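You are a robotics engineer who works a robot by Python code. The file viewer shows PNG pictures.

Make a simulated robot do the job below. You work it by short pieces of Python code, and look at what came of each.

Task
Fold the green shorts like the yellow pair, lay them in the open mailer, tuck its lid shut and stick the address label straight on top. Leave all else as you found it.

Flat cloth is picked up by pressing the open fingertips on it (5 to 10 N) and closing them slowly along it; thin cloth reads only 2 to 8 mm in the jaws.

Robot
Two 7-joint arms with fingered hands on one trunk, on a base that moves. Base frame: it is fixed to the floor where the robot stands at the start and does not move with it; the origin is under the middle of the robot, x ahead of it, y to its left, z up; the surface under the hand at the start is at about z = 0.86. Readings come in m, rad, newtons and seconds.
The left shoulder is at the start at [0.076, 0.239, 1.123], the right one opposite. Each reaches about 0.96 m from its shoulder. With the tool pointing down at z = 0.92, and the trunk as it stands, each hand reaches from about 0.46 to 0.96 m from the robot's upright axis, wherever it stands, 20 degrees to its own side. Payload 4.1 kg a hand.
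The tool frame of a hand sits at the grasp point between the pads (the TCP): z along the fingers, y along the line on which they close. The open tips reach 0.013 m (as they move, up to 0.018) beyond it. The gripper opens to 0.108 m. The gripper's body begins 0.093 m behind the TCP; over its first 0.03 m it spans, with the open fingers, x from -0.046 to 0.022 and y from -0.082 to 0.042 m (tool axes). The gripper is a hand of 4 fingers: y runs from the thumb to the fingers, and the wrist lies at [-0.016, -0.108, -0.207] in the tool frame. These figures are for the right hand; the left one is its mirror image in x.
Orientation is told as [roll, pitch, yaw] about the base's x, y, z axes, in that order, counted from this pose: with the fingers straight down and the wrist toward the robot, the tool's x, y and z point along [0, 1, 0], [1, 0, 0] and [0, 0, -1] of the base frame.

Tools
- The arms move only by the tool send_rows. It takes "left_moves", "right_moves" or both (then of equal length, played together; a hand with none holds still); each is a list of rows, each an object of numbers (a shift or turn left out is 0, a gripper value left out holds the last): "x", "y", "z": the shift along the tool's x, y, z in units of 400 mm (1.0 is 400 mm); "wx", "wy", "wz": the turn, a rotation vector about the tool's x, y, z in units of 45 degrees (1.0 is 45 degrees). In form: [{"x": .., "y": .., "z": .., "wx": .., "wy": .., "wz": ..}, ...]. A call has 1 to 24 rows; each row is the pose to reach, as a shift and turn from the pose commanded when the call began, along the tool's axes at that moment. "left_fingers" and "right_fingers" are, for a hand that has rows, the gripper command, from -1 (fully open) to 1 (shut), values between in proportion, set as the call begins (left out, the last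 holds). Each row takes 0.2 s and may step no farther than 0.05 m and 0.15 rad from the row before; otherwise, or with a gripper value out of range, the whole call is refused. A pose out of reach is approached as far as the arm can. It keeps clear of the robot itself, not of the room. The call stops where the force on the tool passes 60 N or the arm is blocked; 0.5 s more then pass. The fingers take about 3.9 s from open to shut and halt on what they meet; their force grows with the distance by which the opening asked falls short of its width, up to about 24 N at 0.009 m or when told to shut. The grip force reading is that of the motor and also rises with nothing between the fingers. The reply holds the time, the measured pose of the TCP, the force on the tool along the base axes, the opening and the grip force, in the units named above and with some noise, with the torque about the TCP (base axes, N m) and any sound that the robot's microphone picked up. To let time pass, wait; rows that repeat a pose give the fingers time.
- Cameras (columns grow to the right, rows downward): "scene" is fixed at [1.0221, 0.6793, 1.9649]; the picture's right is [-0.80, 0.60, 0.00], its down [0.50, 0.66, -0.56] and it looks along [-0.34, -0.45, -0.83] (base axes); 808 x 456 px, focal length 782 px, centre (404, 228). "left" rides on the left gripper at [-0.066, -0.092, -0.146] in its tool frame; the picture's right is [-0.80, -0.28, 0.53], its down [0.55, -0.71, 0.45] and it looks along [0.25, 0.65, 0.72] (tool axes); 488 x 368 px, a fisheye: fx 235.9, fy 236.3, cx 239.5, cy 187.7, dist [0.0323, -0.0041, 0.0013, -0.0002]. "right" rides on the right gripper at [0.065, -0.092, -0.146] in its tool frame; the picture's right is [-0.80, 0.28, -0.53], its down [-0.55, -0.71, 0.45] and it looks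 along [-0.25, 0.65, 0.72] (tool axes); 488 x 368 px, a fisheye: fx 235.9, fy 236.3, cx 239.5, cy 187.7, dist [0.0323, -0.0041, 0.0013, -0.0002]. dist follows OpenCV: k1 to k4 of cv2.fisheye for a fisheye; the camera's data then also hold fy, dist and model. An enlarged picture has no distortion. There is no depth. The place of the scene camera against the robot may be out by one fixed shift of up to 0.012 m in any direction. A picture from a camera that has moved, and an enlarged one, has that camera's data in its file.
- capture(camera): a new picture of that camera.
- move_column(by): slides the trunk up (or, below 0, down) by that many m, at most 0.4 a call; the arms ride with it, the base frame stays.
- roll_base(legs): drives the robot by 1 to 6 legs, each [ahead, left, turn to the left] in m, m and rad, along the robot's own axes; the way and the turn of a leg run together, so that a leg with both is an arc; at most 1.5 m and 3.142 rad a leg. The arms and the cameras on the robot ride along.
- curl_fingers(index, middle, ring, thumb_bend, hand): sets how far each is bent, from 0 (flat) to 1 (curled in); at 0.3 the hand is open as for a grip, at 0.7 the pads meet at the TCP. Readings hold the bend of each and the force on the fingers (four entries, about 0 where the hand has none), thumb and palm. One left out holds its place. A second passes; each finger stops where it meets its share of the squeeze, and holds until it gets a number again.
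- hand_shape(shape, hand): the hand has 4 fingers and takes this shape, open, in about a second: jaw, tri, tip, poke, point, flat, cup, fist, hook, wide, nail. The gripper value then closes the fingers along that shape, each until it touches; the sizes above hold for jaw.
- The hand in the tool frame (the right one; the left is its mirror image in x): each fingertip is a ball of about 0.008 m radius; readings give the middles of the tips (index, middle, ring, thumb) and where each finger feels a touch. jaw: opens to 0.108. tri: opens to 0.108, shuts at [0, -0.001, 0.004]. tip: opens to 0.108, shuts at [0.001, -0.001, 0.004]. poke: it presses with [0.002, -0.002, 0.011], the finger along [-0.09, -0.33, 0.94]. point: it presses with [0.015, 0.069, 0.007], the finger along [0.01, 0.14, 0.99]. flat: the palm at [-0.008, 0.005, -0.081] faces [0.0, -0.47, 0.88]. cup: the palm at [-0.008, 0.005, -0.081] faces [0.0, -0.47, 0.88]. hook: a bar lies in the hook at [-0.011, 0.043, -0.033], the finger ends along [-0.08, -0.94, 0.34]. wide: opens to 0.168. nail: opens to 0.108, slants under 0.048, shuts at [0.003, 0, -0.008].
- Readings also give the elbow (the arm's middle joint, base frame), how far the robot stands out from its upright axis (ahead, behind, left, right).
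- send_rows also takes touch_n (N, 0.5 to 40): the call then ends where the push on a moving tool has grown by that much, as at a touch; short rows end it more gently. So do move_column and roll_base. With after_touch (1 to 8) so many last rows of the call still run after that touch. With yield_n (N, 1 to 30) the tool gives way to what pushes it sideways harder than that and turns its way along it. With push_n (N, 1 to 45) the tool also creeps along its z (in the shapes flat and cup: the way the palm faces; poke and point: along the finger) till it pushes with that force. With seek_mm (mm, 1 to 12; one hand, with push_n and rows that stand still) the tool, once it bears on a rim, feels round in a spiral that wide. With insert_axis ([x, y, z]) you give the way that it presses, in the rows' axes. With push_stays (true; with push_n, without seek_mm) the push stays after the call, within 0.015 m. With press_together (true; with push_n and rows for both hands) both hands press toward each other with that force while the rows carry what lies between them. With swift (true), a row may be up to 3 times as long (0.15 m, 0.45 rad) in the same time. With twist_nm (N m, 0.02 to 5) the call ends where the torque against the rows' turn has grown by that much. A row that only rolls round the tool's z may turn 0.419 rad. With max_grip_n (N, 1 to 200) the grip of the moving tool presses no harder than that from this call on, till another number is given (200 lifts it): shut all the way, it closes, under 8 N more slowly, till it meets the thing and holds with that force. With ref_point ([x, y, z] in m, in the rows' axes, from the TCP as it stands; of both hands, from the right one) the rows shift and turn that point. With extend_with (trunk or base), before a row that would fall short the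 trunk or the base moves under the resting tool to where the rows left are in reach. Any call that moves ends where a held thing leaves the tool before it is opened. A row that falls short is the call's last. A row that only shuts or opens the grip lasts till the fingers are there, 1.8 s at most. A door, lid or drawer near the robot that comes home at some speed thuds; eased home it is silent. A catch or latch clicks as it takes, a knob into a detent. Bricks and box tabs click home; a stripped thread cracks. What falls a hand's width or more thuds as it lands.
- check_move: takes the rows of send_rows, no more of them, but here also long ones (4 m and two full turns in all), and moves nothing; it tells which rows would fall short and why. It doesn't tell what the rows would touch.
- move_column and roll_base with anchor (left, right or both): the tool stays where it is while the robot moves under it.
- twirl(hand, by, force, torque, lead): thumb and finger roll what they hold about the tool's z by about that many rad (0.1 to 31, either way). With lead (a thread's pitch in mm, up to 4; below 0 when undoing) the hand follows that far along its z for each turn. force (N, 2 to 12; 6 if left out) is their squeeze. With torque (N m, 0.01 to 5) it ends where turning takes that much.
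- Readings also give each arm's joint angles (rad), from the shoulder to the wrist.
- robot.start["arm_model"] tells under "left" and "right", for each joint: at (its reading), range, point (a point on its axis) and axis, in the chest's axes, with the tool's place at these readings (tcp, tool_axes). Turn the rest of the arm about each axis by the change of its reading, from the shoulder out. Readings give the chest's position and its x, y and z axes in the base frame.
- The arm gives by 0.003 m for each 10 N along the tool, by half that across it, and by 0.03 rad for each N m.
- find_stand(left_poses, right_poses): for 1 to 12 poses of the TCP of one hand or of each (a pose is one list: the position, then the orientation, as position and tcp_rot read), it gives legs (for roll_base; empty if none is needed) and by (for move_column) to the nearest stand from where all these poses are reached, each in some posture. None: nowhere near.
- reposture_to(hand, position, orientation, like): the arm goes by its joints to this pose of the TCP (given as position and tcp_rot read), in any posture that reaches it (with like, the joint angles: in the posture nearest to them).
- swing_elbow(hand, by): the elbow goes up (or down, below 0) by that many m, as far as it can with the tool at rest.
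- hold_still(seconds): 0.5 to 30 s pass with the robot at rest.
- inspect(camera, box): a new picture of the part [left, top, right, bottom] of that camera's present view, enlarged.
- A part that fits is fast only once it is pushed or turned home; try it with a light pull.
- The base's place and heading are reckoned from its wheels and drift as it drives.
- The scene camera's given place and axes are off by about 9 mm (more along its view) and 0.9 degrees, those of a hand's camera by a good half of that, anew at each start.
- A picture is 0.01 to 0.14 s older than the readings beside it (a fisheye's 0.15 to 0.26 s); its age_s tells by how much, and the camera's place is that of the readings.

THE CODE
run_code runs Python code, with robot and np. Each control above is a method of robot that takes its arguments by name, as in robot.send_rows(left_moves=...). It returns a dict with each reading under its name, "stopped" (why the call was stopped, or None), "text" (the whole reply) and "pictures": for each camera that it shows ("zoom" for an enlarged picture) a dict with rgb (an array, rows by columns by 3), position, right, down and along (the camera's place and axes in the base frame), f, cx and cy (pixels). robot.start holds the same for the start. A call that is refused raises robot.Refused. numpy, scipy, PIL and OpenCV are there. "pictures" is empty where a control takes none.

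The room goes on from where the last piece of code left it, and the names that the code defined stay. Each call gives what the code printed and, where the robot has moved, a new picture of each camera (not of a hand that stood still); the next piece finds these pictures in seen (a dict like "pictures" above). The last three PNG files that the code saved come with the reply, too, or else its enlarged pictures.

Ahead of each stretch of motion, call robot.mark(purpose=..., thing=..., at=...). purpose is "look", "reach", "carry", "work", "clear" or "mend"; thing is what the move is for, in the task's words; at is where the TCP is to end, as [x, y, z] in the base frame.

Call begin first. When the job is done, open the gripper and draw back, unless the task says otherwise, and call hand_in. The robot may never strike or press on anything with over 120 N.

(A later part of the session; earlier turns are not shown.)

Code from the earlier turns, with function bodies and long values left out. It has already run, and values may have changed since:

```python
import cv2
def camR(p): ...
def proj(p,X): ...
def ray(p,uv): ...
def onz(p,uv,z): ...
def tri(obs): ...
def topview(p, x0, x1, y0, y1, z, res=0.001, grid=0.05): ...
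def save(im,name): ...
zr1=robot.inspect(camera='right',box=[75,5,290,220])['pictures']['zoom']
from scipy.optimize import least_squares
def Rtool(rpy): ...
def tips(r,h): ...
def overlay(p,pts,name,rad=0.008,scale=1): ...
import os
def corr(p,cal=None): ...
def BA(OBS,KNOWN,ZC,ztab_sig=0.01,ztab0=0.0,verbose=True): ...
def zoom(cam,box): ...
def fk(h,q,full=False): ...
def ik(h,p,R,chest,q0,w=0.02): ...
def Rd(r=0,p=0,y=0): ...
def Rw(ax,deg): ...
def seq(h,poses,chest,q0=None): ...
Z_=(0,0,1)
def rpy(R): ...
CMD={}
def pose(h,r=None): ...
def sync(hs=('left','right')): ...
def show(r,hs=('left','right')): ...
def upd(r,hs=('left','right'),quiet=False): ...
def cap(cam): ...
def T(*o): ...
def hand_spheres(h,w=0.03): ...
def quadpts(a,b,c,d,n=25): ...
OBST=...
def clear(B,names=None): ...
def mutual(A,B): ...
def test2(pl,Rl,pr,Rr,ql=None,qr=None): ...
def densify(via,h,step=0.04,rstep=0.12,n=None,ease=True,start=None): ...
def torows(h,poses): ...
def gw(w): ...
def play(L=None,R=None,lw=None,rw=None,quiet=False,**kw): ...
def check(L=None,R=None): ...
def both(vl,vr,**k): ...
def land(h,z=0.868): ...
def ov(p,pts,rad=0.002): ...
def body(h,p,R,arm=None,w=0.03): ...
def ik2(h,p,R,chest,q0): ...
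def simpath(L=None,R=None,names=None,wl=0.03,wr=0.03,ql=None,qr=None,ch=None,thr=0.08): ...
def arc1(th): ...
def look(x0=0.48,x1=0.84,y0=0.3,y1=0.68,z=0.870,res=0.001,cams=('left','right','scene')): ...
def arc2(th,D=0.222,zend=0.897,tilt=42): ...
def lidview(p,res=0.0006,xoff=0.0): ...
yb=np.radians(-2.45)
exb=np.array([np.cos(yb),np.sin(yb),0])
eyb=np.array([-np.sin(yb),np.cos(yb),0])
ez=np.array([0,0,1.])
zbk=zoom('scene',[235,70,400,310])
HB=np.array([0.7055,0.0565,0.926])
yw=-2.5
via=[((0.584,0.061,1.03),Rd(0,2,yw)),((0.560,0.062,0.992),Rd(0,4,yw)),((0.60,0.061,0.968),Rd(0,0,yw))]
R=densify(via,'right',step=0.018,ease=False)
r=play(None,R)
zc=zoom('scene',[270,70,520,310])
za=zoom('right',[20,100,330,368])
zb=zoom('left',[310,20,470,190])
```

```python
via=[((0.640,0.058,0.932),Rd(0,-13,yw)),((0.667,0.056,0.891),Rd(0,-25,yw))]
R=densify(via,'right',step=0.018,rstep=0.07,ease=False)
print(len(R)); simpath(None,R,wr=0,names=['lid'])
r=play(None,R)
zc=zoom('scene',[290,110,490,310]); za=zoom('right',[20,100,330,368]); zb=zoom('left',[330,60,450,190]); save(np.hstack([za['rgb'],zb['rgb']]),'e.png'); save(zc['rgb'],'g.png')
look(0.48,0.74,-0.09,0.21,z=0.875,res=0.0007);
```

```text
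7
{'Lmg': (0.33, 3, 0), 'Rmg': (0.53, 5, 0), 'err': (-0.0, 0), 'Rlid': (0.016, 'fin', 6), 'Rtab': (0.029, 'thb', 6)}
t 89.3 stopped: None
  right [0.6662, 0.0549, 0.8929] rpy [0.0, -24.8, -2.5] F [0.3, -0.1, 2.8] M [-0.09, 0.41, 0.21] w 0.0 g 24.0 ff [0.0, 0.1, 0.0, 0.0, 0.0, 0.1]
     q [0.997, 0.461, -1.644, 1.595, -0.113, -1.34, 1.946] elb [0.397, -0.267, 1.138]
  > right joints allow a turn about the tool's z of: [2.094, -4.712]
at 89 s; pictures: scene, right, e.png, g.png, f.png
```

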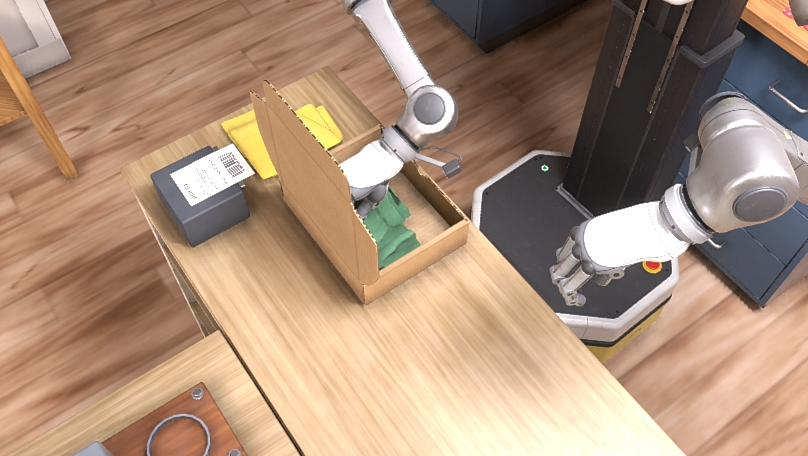

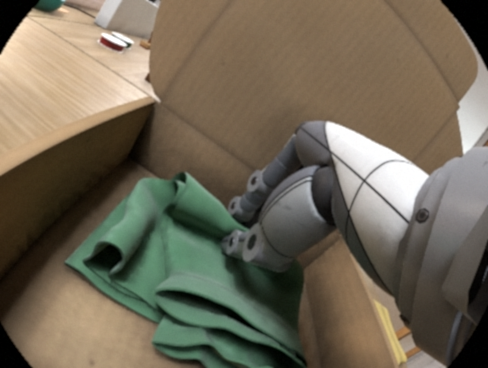

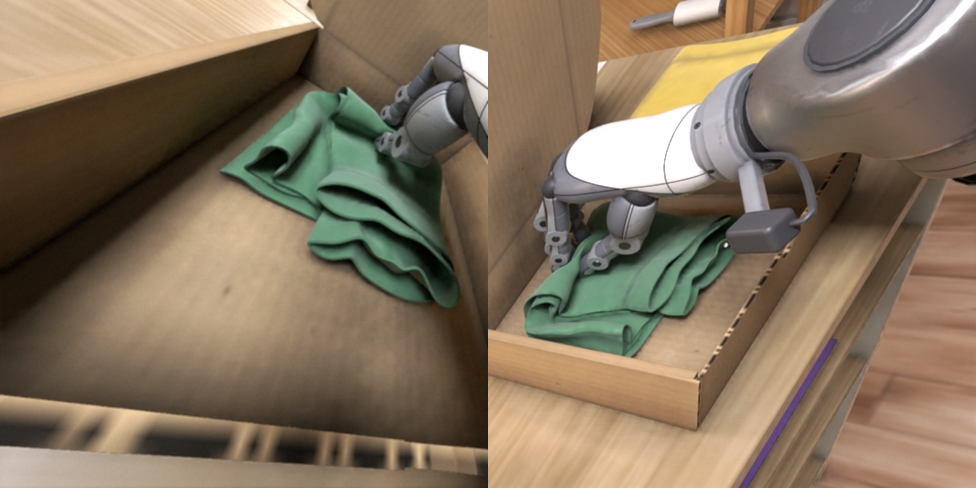

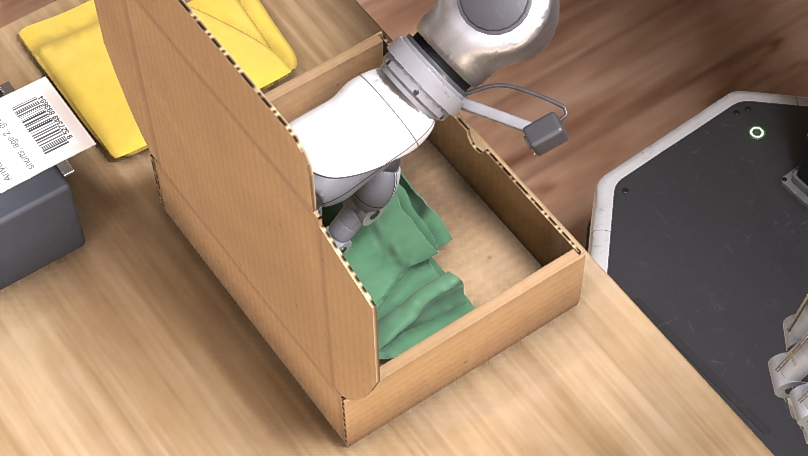

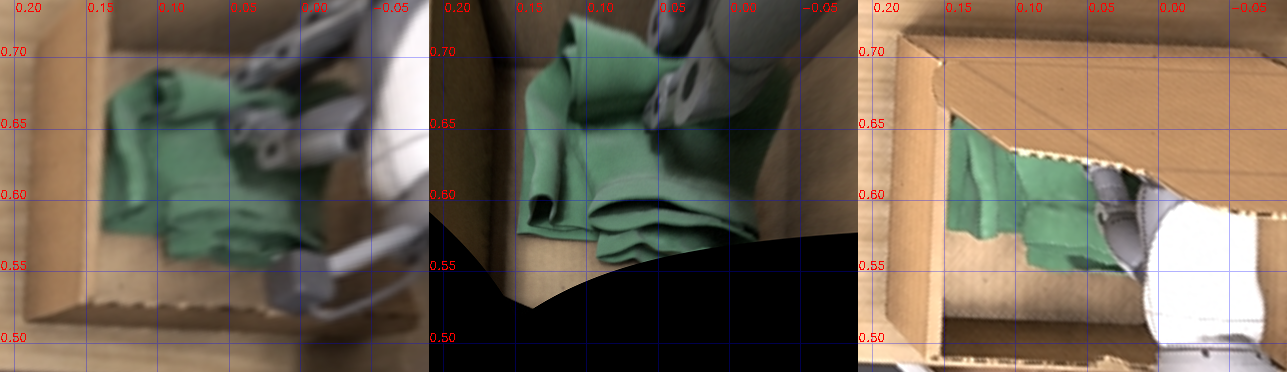

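```python
robot.mark(purpose='clear',thing='folded green shorts',at=[0.645,0.055,0.97])
p,Rr=CMD['right']
R=[(p+np.array([-0.010,0,0.003])*k/5,Rr) for k in range(1,6)]
R+=densify([((0.655,0.056,0.925),Rd(0,-23,yw)),((0.640,0.056,0.975),Rd(0,-15,yw))],'right',n=5,ease=False,start=R[-1])
simpath(None,R,wr=0.028,names=['lid'])
r=play(None,R,rw=0.028)
zc=zoom('scene',[290,110,490,310]); za=zoom('right',[60,150,330,368]); zb=zoom('left',[330,60,450,190]); save(np.hstack([za['rgb'],zb['rgb']]),'e.png'); save(zc['rgb'],'g.png')
look(0.48,0.74,-0.09,0.21,z=0.878,res=0.0007);
```

```text
{'Lmg': (0.33, 3, 0), 'Rmg': (0.54, 5, 9), 'err': (-0.0, 0), 'Rlid': (0.014, 'fin', 0), 'Rtab': (0.025, 'thb', 0)}
t 92.0 stopped: None
  right [0.6399, 0.0548, 0.976] rpy [0.1, -15.2, -2.5] F [-0.3, 0.3, -1.3] M [-0.04, -0.05, -0.06] w 0.0266 g 0.1 ff [0.0, 0.1, 0.1, 0.0, 0.0, 0.0]
     q [1.1, 0.555, -1.515, 1.874, 0.192, -1.478, 1.796] elb [0.416, -0.288, 1.188]
  > right joints allow a turn about the tool's z of: [1.396, -4.538]
at 92 s; pictures: scene, right, e.png, g.png, f.png
```

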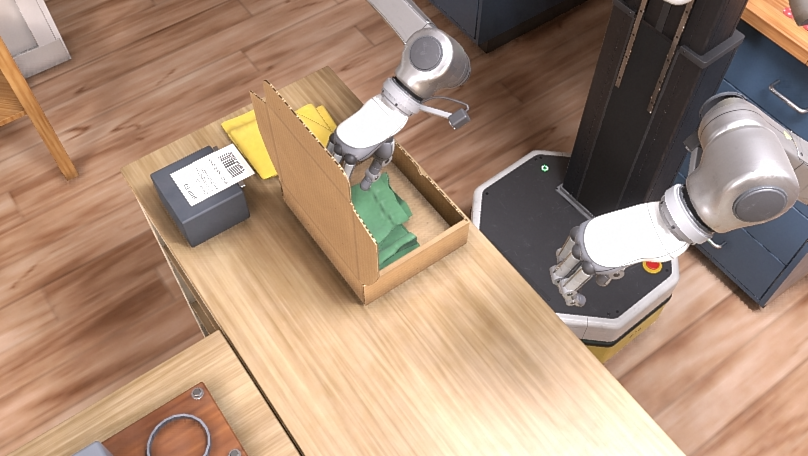

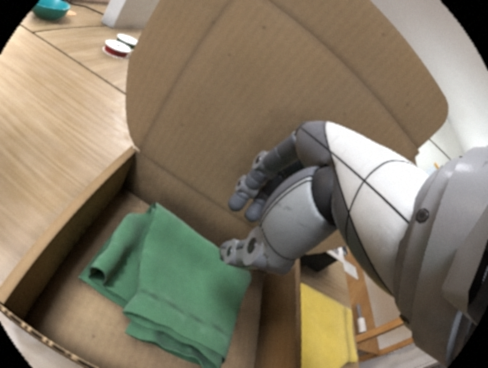

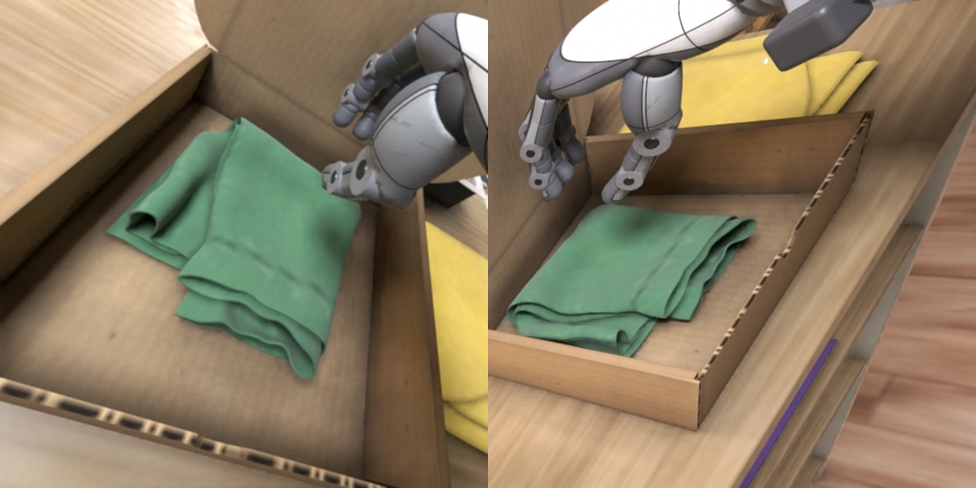

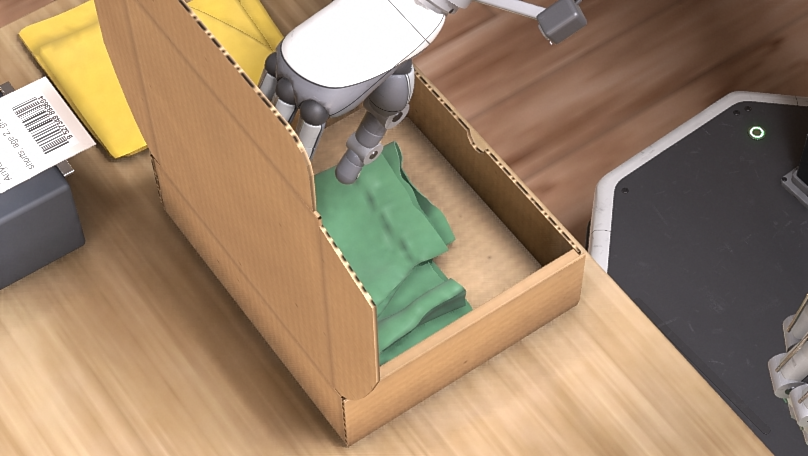

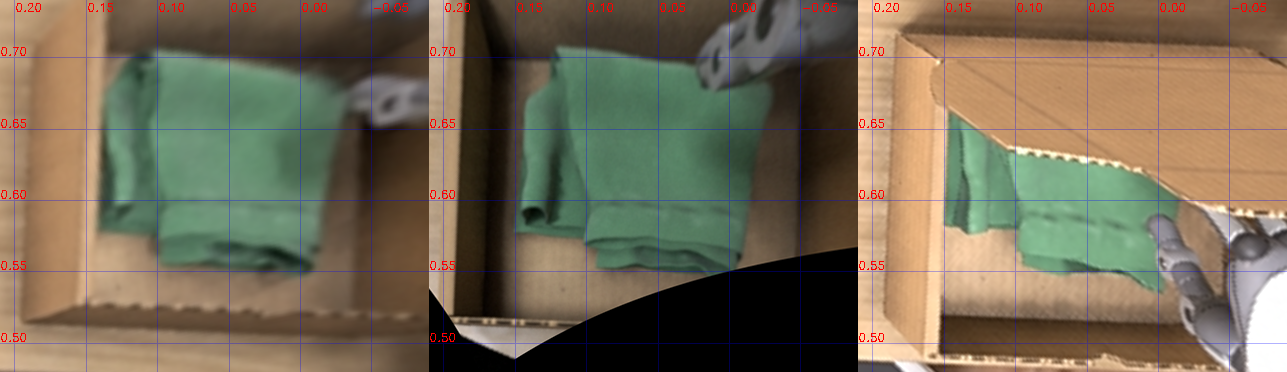

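```python
RB=Rw(Z_,np.degrees(yb))
def B(x,y,z): return HB+x*exb+y*eyb+z*ez
def toB(X): d=np.asarray(X)-HB; return np.array([d@exb,d@eyb,d[2]])
OBST['box']=np.vstack([np.linspace(B(a[0],a[1],0),B(b[0],b[1],0),40) for a,b in (((0,.125),(-.2,.125)),((-.2,.125),(-.2,-.125)),((-.2,-.125),(0,-.125)))])
OBST['printer']=quadpts((0.74,-0.08,0.935),(0.735,-0.195,0.935),(0.865,-0.195,0.935),(0.872,-0.08,0.935),12)
LL=0.194
def flap_pose(th,pitch,l=0.036,y=-0.045):
    t=np.radians(th); c=B(-l*np.sin(t),y,LL+l*np.cos(t)); Rr=RB@Rd(0,pitch,0)
    return c-Rr@np.array([0,0,0.004]),Rr
g0=flap_pose(0,0)
R1=densify([(B(-0.068,-0.02,0.17),RB@Rd(0,-10,0)),(B(-0.05,-0.04,0.278),RB@Rd(0,-3,0)),(B(-0.003,-0.045,0.278),RB@Rd(0,0,0)),g0],'right')
print(len(R1)); ql,qr=simpath(None,R1,wr=0.04,names=['lid','box']); print(qr.round(2))
R2=[flap_pose(th,-min(th,60+(th-60)*0.42)) for th in np.linspace(0,120,17)[1:]]
ql,qr=simpath(None,R2,wr=0.003,names=['box'],qr=qr); print(qr.round(2))
check(None,R1[::2]+[R1[-1]]+R2[1::2])
```

```text
10
{'Lmg': (0.33, 3, 0), 'Rmg': (0.37, 5, 5), 'err': (-0.0, 0), 'Rlid': (0.018, 'ftip', 6)}
[ 1.38  0.68 -1.19  1.78  0.88 -1.5   1.4 ]
{'Lmg': (0.33, 3, 0), 'Rmg': (0.23, 5, 15), 'err': (-0.0, 0), 'Rbox': (-0.015, 'fore', 15), 'Rtab': (0.045, 'fore', 15)}
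[ 1.05  0.53 -1.76  1.52 -1.   -1.77  2.15]
every row is in reach
right fingertips at the last pose, as now bent (base frame): [[0.675, 0.02, 1.124], [0.674, 0.001, 1.125], [0.669, -0.017, 1.125], [0.67, 0.01, 1.081]]
at 92 s; pictures: scene
```

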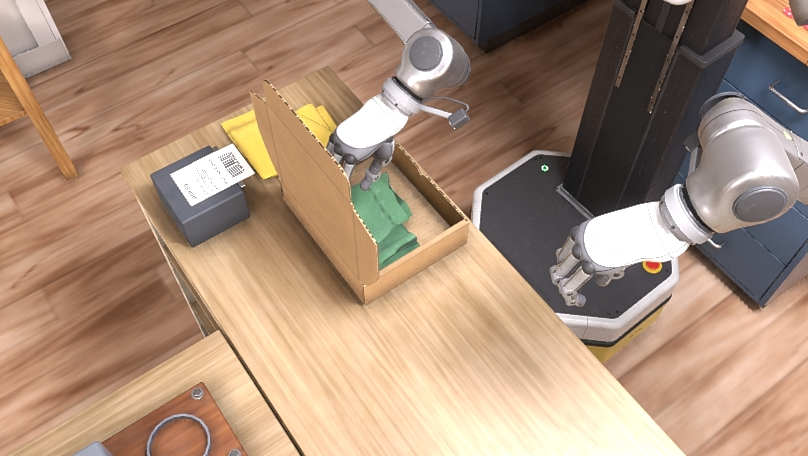

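```python
g0=flap_pose(0,4)
R1=densify([(B(-0.068,-0.02,0.17),RB@Rd(0,-10,0)),(B(-0.05,-0.04,0.276),RB@Rd(0,-2,0)),(B(-0.003,-0.045,0.276),RB@Rd(0,3,0)),g0],'right',step=0.03)
print(len(R1)); simpath(None,R1,wr=0.034,names=['lid','box'])
robot.mark(purpose='reach',thing="front flap of the mailer's lid",at=g0[0].tolist())
r=play(None,R1,rw=0.034)
zc=zoom('scene',[230,30,400,200]); zb=zoom('left',[270,0,400,130]); za=zoom('right',[20,100,330,368])
save(np.hstack([za['rgb'],zb['rgb']]),'e.png'); save(zc['rgb'],'g.png')
look(0.48,0.74,-0.09,0.21,z=0.878,res=0.0007,cams=('right','scene'));
```

```text
13
{'Lmg': (0.33, 3, 0), 'Rmg': (0.37, 5, 7), 'err': (-0.0, 0), 'Rlid': (0.014, 'ftip', 9)}
t 95.1 stopped: None
  right [0.704, 0.0103, 1.1607] rpy [0.0, 3.8, -2.2] F [0.7, 0.0, 0.7] M [0.02, 0.29, 0.38] w 0.0321 g 0.0 ff [0.0, 0.0, 0.1, 0.0, 0.0, 0.1]
     q [1.391, 0.688, -1.162, 1.754, 0.965, -1.518, 1.365] elb [0.442, -0.301, 1.32]
  > right joints allow a turn about the tool's z of: [1.92, -2.269]
at 95 s; pictures: scene, right, e.png, g.png, f.png
```

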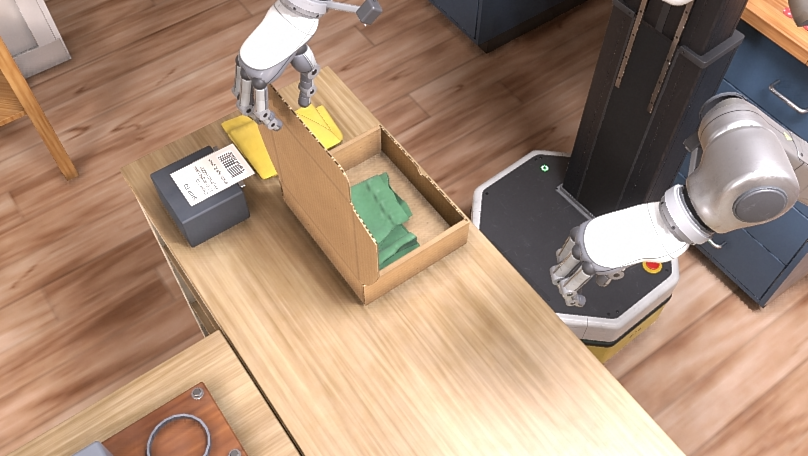

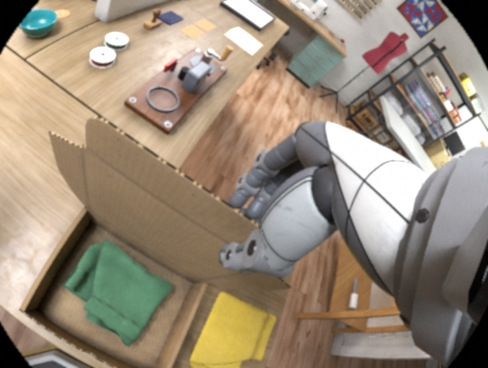

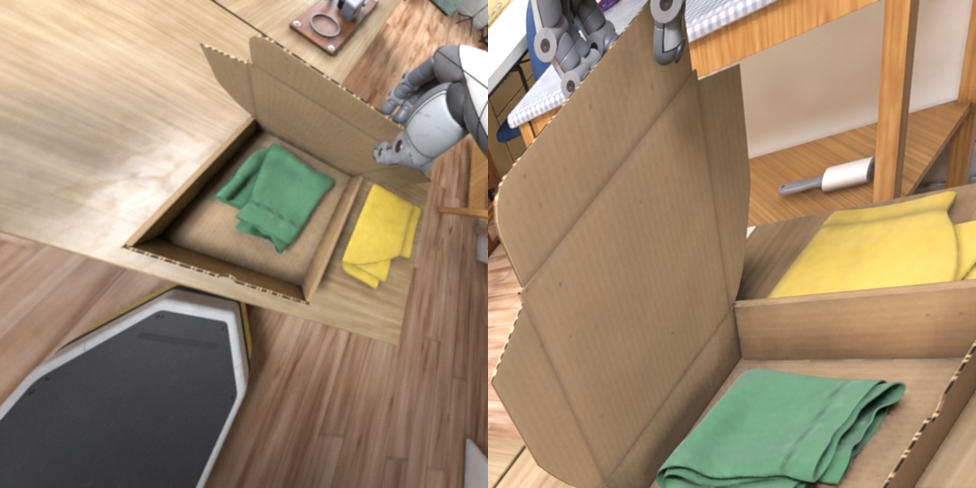

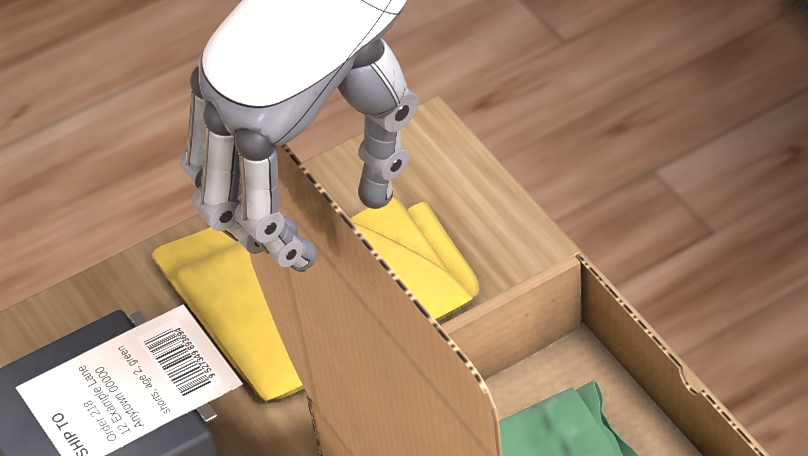

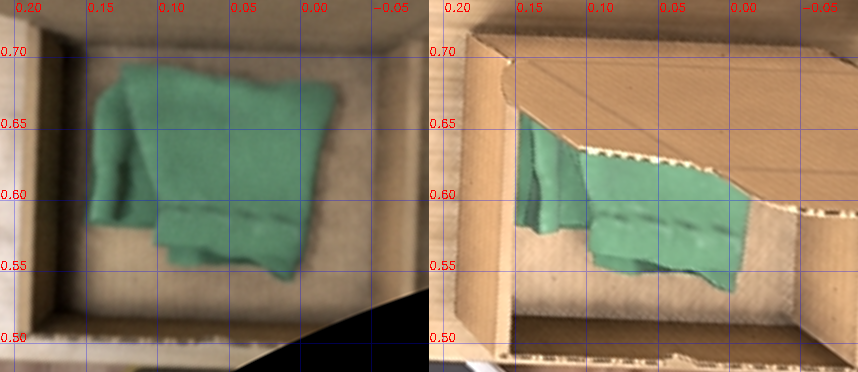

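```python
robot.mark(purpose='work',thing="fold the front flap of the mailer's lid",at=flap_pose(120,-62)[0].tolist())
r=play(None,[g0]*7,rw=0,max_grip_n=10)
print(r['right_fingertips'])
def fp(th): return flap_pose(th,4-66*min(th,70)/70)
r=play(None,[fp(th) for th in np.linspace(0,35,7)[1:]])
print(r['right_fingertips'])
zc=zoom('scene',[230,30,490,310]); zb=zoom('left',[250,0,440,190]); za=zoom('right',[20,60,330,368])
save(np.hstack([za['rgb'],zb['rgb']]),'e.png'); save(zc['rgb'],'g.png')
```

```text
t 98.4 stopped: None
  right [0.7042, 0.0102, 1.1608] rpy [0.0, 3.8, -2.3] F [0.9, -0.3, 0.8] M [0.09, 0.27, 0.38] w 0.0 g 10.0 ff [9.8, 0.4, 0.7, 0.0, 10.6, 0.0]
     q [1.391, 0.688, -1.162, 1.754, 0.965, -1.517, 1.365] elb [0.442, -0.301, 1.32]
  > right_touch: [[0.008, -0.0025, 0.0049], [-0.01, -0.0017, 0.0044], [-0.0276, -0.0023, 0.0013], [0.001, -0.0054, 0.0029]]
  > right joints allow a turn about the tool's z of: [1.92, -2.269]
[[0.0083, 0.0025, 0.0045], [-0.01, 0.0048, 0.0027], [-0.0271, 0.0039, 0.0012], [0.0015, -0.0112, 0.0034]]
t 100.1 stopped: None
  right [0.6797, 0.0114, 1.159] rpy [0.2, -29.0, -2.5] F [0.3, -3.8, 9.6] M [0.15, 0.48, 0.2] w 0.0 g 10.3 ff [11.3, 0.9, 2.1, 0.1, 13.0, 0.0]
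     q [1.26, 0.737, -1.37, 2.054, 0.197, -1.562, 1.696] elb [0.424, -0.332, 1.274]
  > right_touch: [[0.009, 0.0016, -0.0135], [-0.0101, -0.0011, 0.002], [-0.0286, -0.0014, -0.0005], [0.0009, -0.0056, 0.0041]]
  > right joints allow a turn about the tool's z of: [1.222, -1.571]
[[0.0081, 0.0048, 0.0052], [-0.01, 0.0048, 0.0027], [-0.028, 0.0046, 0.0], [0.0015, -0.0112, 0.0034]]
at 100 s; pictures: scene, right, e.png, g.png
```

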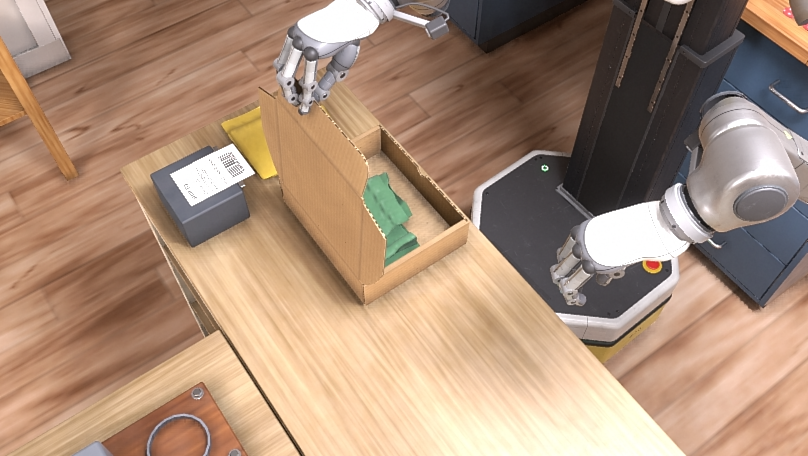

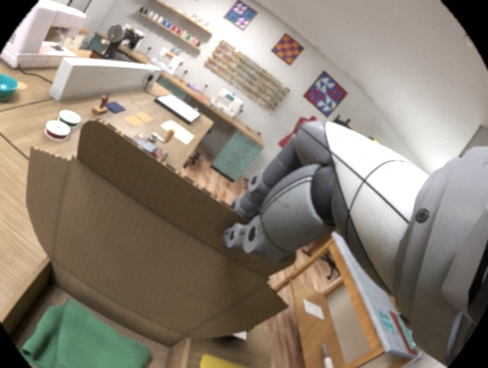

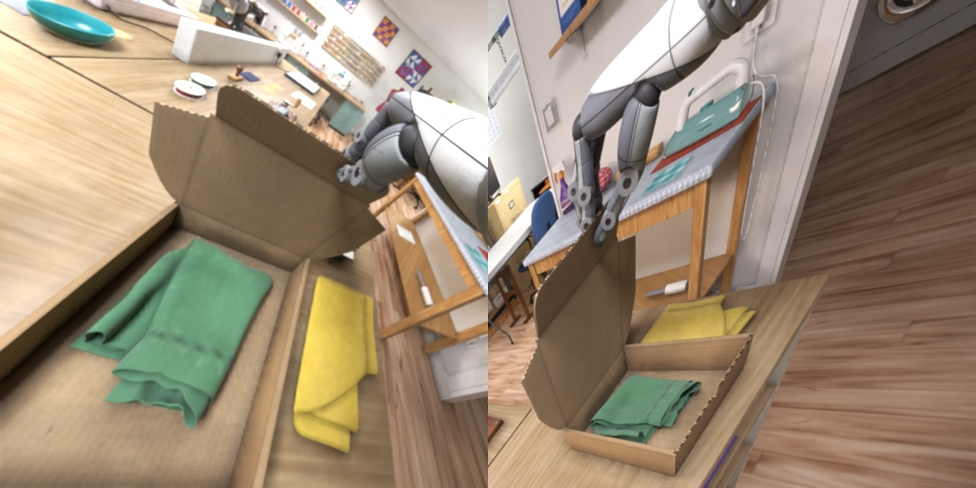

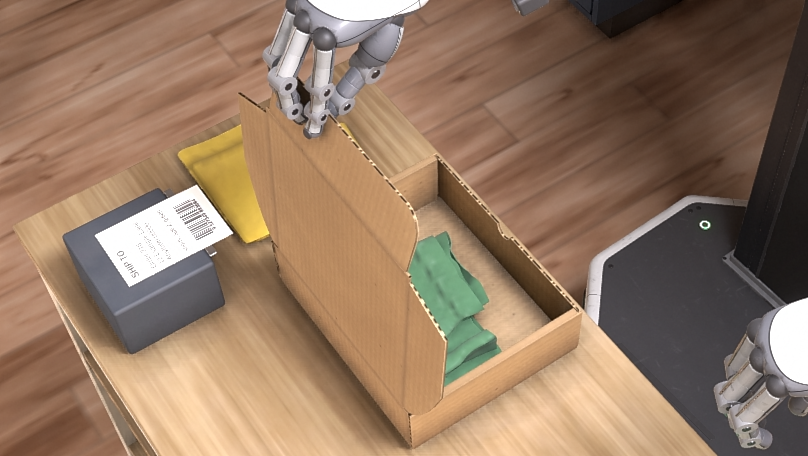

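```python
BX=dict(x=HB[0],y=HB[1],z=HB[2],yaw=np.degrees(yb),phi=90.,tf=0.,wl=0.,wr=0.)
HW=0.111;WW=0.053;FL=0.057;FW=0.107
def frames(b):
    o=np.array([b['x'],b['y'],b['z']]); Rb=Rw(Z_,b['yaw']); ex,ey=Rb[:,0],Rb[:,1]
    f=np.radians(b['phi']); es=-ex*np.cos(f)+ez*np.sin(f); en=-ex*np.sin(f)-ez*np.cos(f)   # en: inner normal
    return o,ex,ey,es,en
def lidpt(b,s,y,n=0):
    o,ex,ey,es,en=frames(b); return o+s*es+y*ey+n*en
def flappt(b,l,y,n=0):
    o,ex,ey,es,en=frames(b); t=np.radians(b['tf']); return o+LL*es+y*ey+l*(es*np.cos(t)+en*np.sin(t))+n*(en*np.cos(t)-es*np.sin(t))
def wingpt(b,side,s,w,n=0):
    o,ex,ey,es,en=frames(b); t=np.radians(b['wl' if side>0 else 'wr']); return o+s*es+side*HW*ey+w*(side*ey*np.cos(t)+en*np.sin(t))+n*(en*np.cos(t)-side*ey*np.sin(t))
def boxpt(b,x,y,z):
    o,ex,ey,es,en=frames(b); return o+x*ex+y*ey+z*ez
WOUT=[(0.003,0.003),(0.012,0.017),(0.035,0.033),(0.065,0.046),(0.095,WW),(0.169,WW),(0.189,0.002)]
FOUT=[(0,FW),(0.036,FW),(0.046,FW-0.003),(0.054,FW-0.011),(FL,FW-0.021)]
def polylines(b):
    Ls=[[lidpt(b,0,HW),lidpt(b,LL,HW),lidpt(b,LL,-HW),lidpt(b,0,-HW),lidpt(b,0,HW)]]
    Ls.append([flappt(b,l,y) for l,y in FOUT]+[flappt(b,l,-y) for l,y in FOUT[::-1]])
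    for sd in (1,-1): Ls.append([wingpt(b,sd,s,w) for s,w in WOUT])
    for z in (-0.001,-0.0615): Ls.append([boxpt(b,x,y,z) for x,y in ((0.0015,.1225),(-.198,.1225),(-.198,-.1245),(0.0015,-.1245),(0.0015,.1225))])
    return Ls
def drawbox(p,b,extra=()):
    q=corr(p); im=np.ascontiguousarray(p['rgb']).copy()
    for Ln in polylines(b):
        pts=np.vstack([np.linspace(Ln[i],Ln[i+1],8) for i in range(len(Ln)-1)])
        uv=proj(q,pts); cv2.polylines(im,[np.round(np.clip(uv,-5000,5000)*8).astype(np.int32)],False,(0,255,255),1,cv2.LINE_AA,3)
    for X in extra:
        uv=proj(q,X); cv2.circle(im,(int(uv[0]),int(uv[1])),3,(255,0,0),1)
    return im
def fitbox(b,obs,keys):
    def f(v):
        c=dict(b); c.update(zip(keys,v)); r=[]
        for p,uv,fn in obs:
            q=corr(p); r+=list(np.cross(fn(c)-q['position'],ray(q,uv))*1000)
        return r
    s=least_squares(f,[b[k] for k in keys],x_scale=[0.001 if k in 'xyz' else 0.5 for k in keys]); c=dict(b); c.update(zip(keys,map(float,s.x)))
    print({k:round(c[k],4) for k in keys},'res mm',np.linalg.norm(s.fun.reshape(-1,3),axis=1).round(1)); return c
tipL=lambda b:wingpt(b,1,0.169,WW); tipR=lambda b:wingpt(b,-1,0.169,WW); corL=lambda b:lidpt(b,LL-0.002,HW-0.001); corR=lambda b:lidpt(b,LL-0.002,-HW+0.001)
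b1=fitbox(BX,[(zc,(443,337),tipL),(zb,(34,381),tipL),(za,(154,102),tipL),(zc,(409,274),corL),(za,(216,117),corL),(zc,(240,94),tipR),(za,(384,228),tipR)],['phi','wl','wr'])
b1['tf']=15
def showbox(b,zs=None,zh=()):
    if zs is not None: save(drawbox(zs,b),'g.png')
    if zh: save(np.hstack([drawbox(z,b) for z in zh]),'e.png')
showbox(b1,zc,(za,zb))
```

```text
{'phi': 85.5377, 'wl': 0.2065, 'wr': -1.9876} res mm [4.3 0.6 2.  4.3 6.4 2.1 2.3]
at 100 s; pictures: g.png, e.png
```

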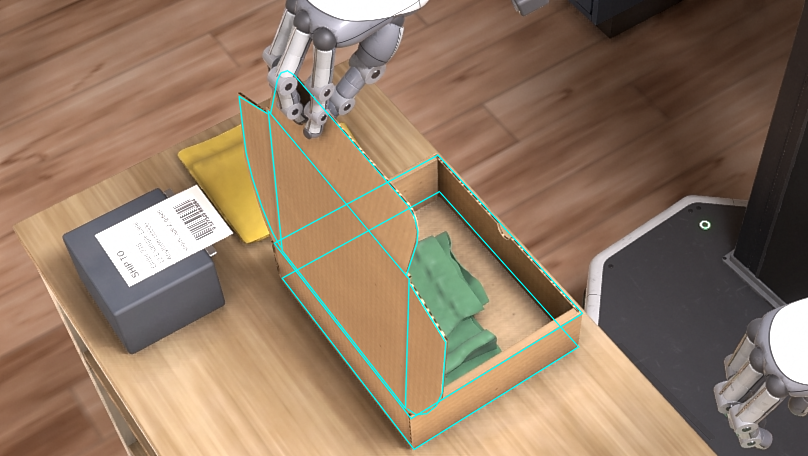

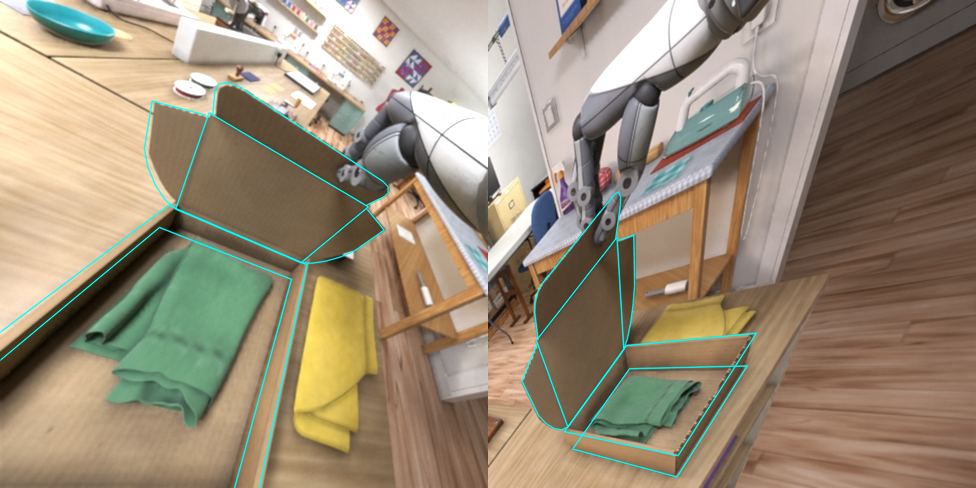

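```python
r=play(None,[flap_pose(th,4-66*min(th,70)/70,l=0.038) for th in np.linspace(35,72,8)[1:]])
print(r['right_fingertips'])
def views(bs=[230,30,490,310],bl=[250,0,440,190],br=[20,60,330,368]):
    return zoom('scene',bs),zoom('left',bl),zoom('right',br)
zc,zb,za=views()
b1.update(phi=88,tf=65); showbox(b1,zc,(za,zb))
```

```text
t 102.1 stopped: None
  right [0.6625, 0.0117, 1.1386] rpy [0.3, -62.3, -2.6] F [-0.1, -0.3, 9.6] M [-0.18, 0.12, 0.04] w 0.0 g 9.6 ff [11.9, 2.1, 2.8, 0.0, 9.3, 0.1]
     q [1.126, 0.66, -1.634, 1.915, -0.606, -1.679, 1.923] elb [0.411, -0.323, 1.209]
  > right_touch: [[0.0091, 0.0002, 0.0046], [-0.0097, -0.0011, 0.0031], [-0.0281, 0.0001, 0.0014], [0.0006, -0.0029, 0.0032]]
  > right joints allow a turn about the tool's z of: [1.92, -2.443]
[[0.0095, 0.0056, 0.0056], [-0.0098, 0.0059, 0.0031], [-0.0281, 0.0058, 0.0007], [0.0011, -0.009, 0.0032]]
at 102 s; pictures: scene, right, g.png, e.png
```

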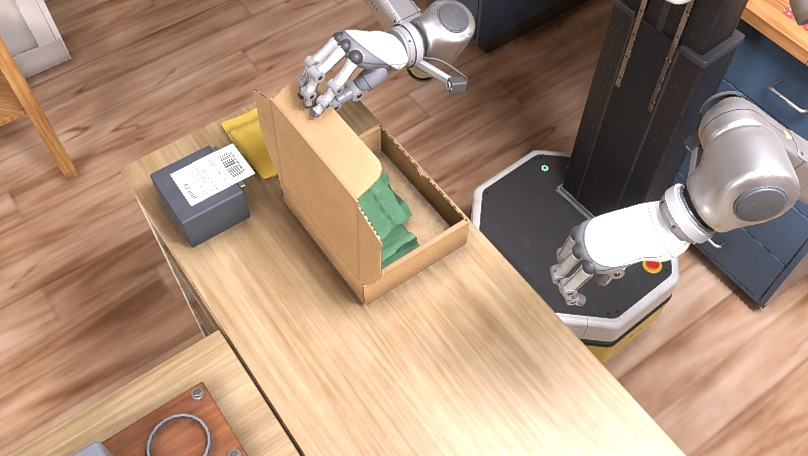

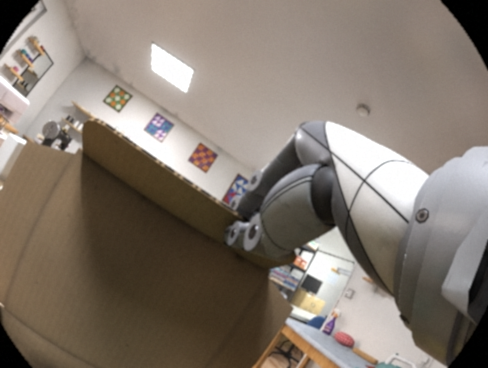

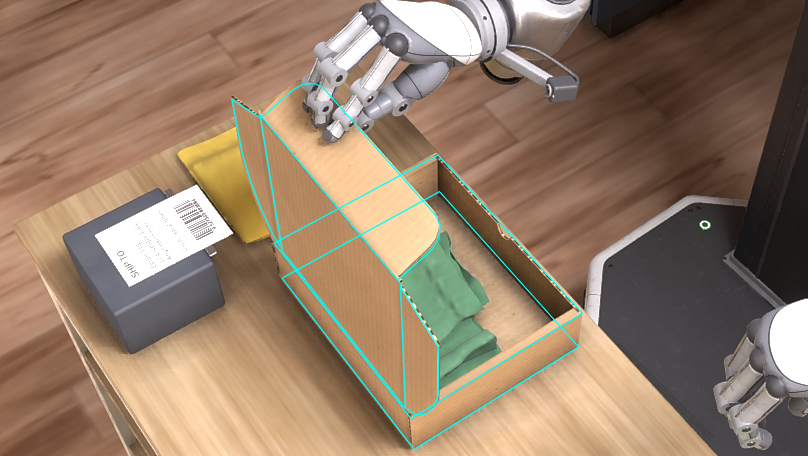

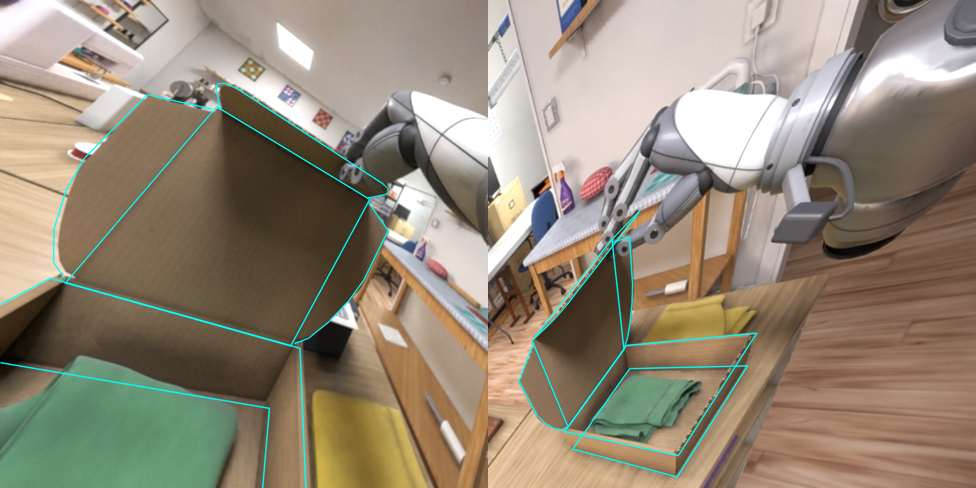

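```python
r=play(None,[flap_pose(th,-62-(th-72)*0.25,l=0.039) for th in np.linspace(72,96,5)[1:]])
print(r['right_fingertips'],r['right_bend'])
r=upd(robot.curl_fingers(thumb_bend=0.35,hand='right'),('right',))
print(r['right_fingertips'],r['right_bend'])
print([toB(t).round(4) for t in tips(r,'right')])
zc,zb,za=views()
b1.update(phi=88,tf=88); showbox(b1,zc,(za,zb))
```

```text
t 103.4 stopped: None
  right [0.6592, 0.012, 1.123] rpy [0.5, -68.8, -2.6] F [-0.4, -2.0, 11.3] M [-0.18, 0.18, 0.26] w 0.0 g 10.2 ff [16.6, 2.2, 2.2, 0.1, 10.6, 0.0]
     q [1.089, 0.63, -1.677, 1.822, -0.752, -1.702, 1.983] elb [0.406, -0.317, 1.191]
  > right_touch: [[0.009, 0.0015, 0.0076], [-0.0097, -0.0002, 0.0052], [-0.0288, -0.001, 0.0024], [0.001, -0.0062, -0.0037]]
  > right joints allow a turn about the tool's z of: [2.269, -3.491]
[[0.0095, 0.0056, 0.0056], [-0.0098, 0.0059, 0.0031], [-0.0282, 0.0053, 0.0003], [0.0013, -0.01, 0.0022]] [0.67, 0.71, 0.71, 0.69]
t 104.8 stopped: None
  right [0.6597, 0.0119, 1.1205] rpy [0.0, -68.4, -2.3] F [0.2, -2.5, 6.1] M [-0.25, 0.31, 0.44] w 0.0427 g 3.1 ff [3.9, 1.0, 0.7, 0.1, 0.0, 0.1]
     q [1.087, 0.628, -1.677, 1.824, -0.747, -1.7, 1.979] elb [0.406, -0.317, 1.19]
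  > right_touch: [[0.0087, 0.0008, 0.0082], [-0.0102, 0.0009, 0.0063], [-0.0283, -0.0012, 0.003], -]
[[0.0102, 0.0055, 0.0063], [-0.0101, 0.0072, 0.0044], [-0.0277, 0.005, 0.0013], [-0.006, -0.0487, 0.0039]] [0.66, 0.7, 0.71, 0.42]
[array([-0.036 , -0.0363,  0.1973]), array([-0.0371, -0.0566,  0.1996]), array([-0.0407, -0.0742,  0.1987]), array([-0.0581, -0.0526,  0.1478])]
at 105 s; pictures: scene, right, g.png, e.png
```

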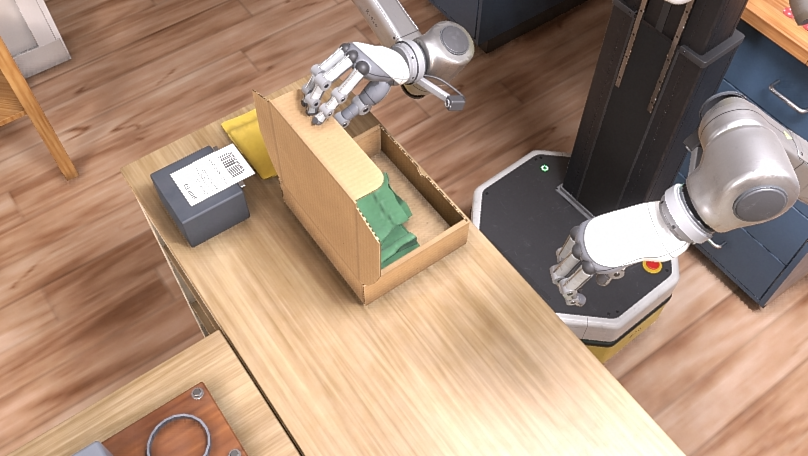

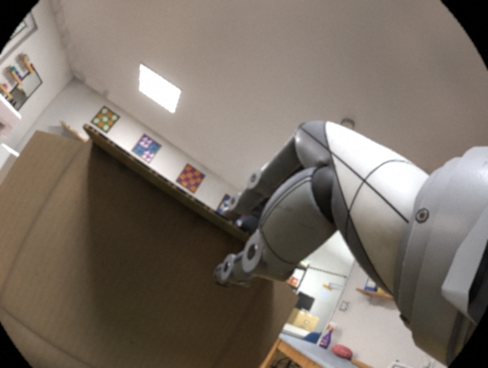

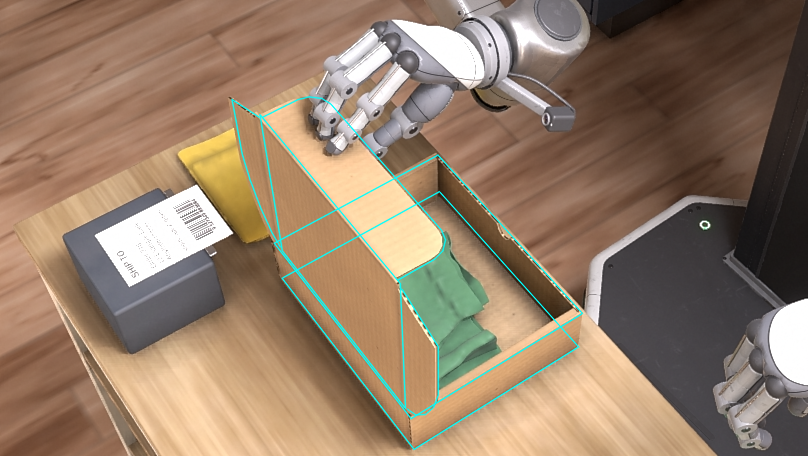

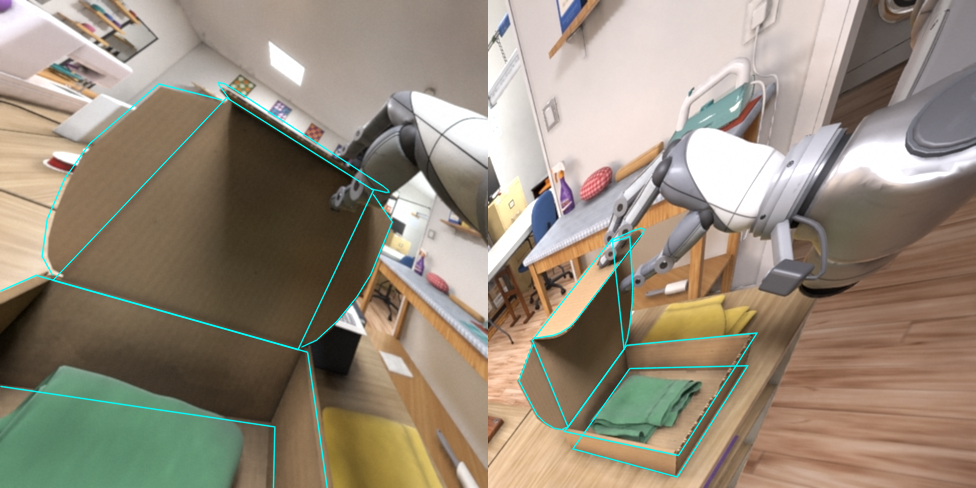

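```python
p0,Rc=CMD['right']
def dpsi(psi,rad): 
    t=np.radians(psi); t0=np.radians(84.5)
    return exb*(-rad*np.sin(t)+0.034*np.sin(t0))+ez*(rad*np.cos(t)-0.034*np.cos(t0))
R=[(p0+dpsi(ps,0.034-0.002*(ps-84.5)/42),Rc) for ps in np.linspace(84.5,127,7)[1:]]
R+=[R[-1]]
r=play(None,R)
zc,zb,za=views()
b1.update(phi=89,tf=135); showbox(b1,zc,(za,zb)); os.replace('g.png','g0.png')
robot.mark(purpose='clear',thing="front flap of the mailer's lid",at=(p0+np.array([-0.02,0,0.025])).tolist())
R=densify([(p0+dpsi(100,0.034),Rc),(p0+np.array([-0.012,0,0.012]),Rc),(p0+np.array([-0.035,0,0.02]),Rc)],'right',n=6,ease=False)
r=play(None,R)
zc,zb,za=views()
b1.update(phi=89,tf=100); showbox(b1,zc,(za,zb))
```

```text
t 106.7 stopped: None
  right [0.6684, 0.0121, 1.0976] rpy [-0.1, -68.4, -2.0] F [-0.4, 0.2, 5.7] M [-0.26, 0.38, 0.35] w 0.0488 g 1.6 ff [0.7, 3.1, 0.1, 0.0, 0.0, 0.0]
     q [1.07, 0.609, -1.698, 1.752, -0.761, -1.677, 2.032] elb [0.404, -0.312, 1.182]
  > right_touch: [[0.0093, 0.0026, 0.0111], [-0.0092, 0.0047, 0.0116], -, -]
  > right joints allow a turn about the tool's z of: [2.094, -3.491]
t 108.5 stopped: None
  right [0.6268, 0.0114, 1.1388] rpy [-0.3, -68.1, -2.0] F [2.0, 0.3, -0.4] M [-0.13, 0.16, 0.15] w 0.0466 g 0.1 ff [0.0, 0.0, 0.0, 0.1, 0.1, 0.1]
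     q [1.075, 0.644, -1.662, 1.95, -0.766, -1.772, 1.89] elb [0.403, -0.323, 1.189]
  > right joints allow a turn about the tool's z of: [1.92, -3.316]
at 109 s; pictures: scene, right, g0.png, g.png, e.png
```

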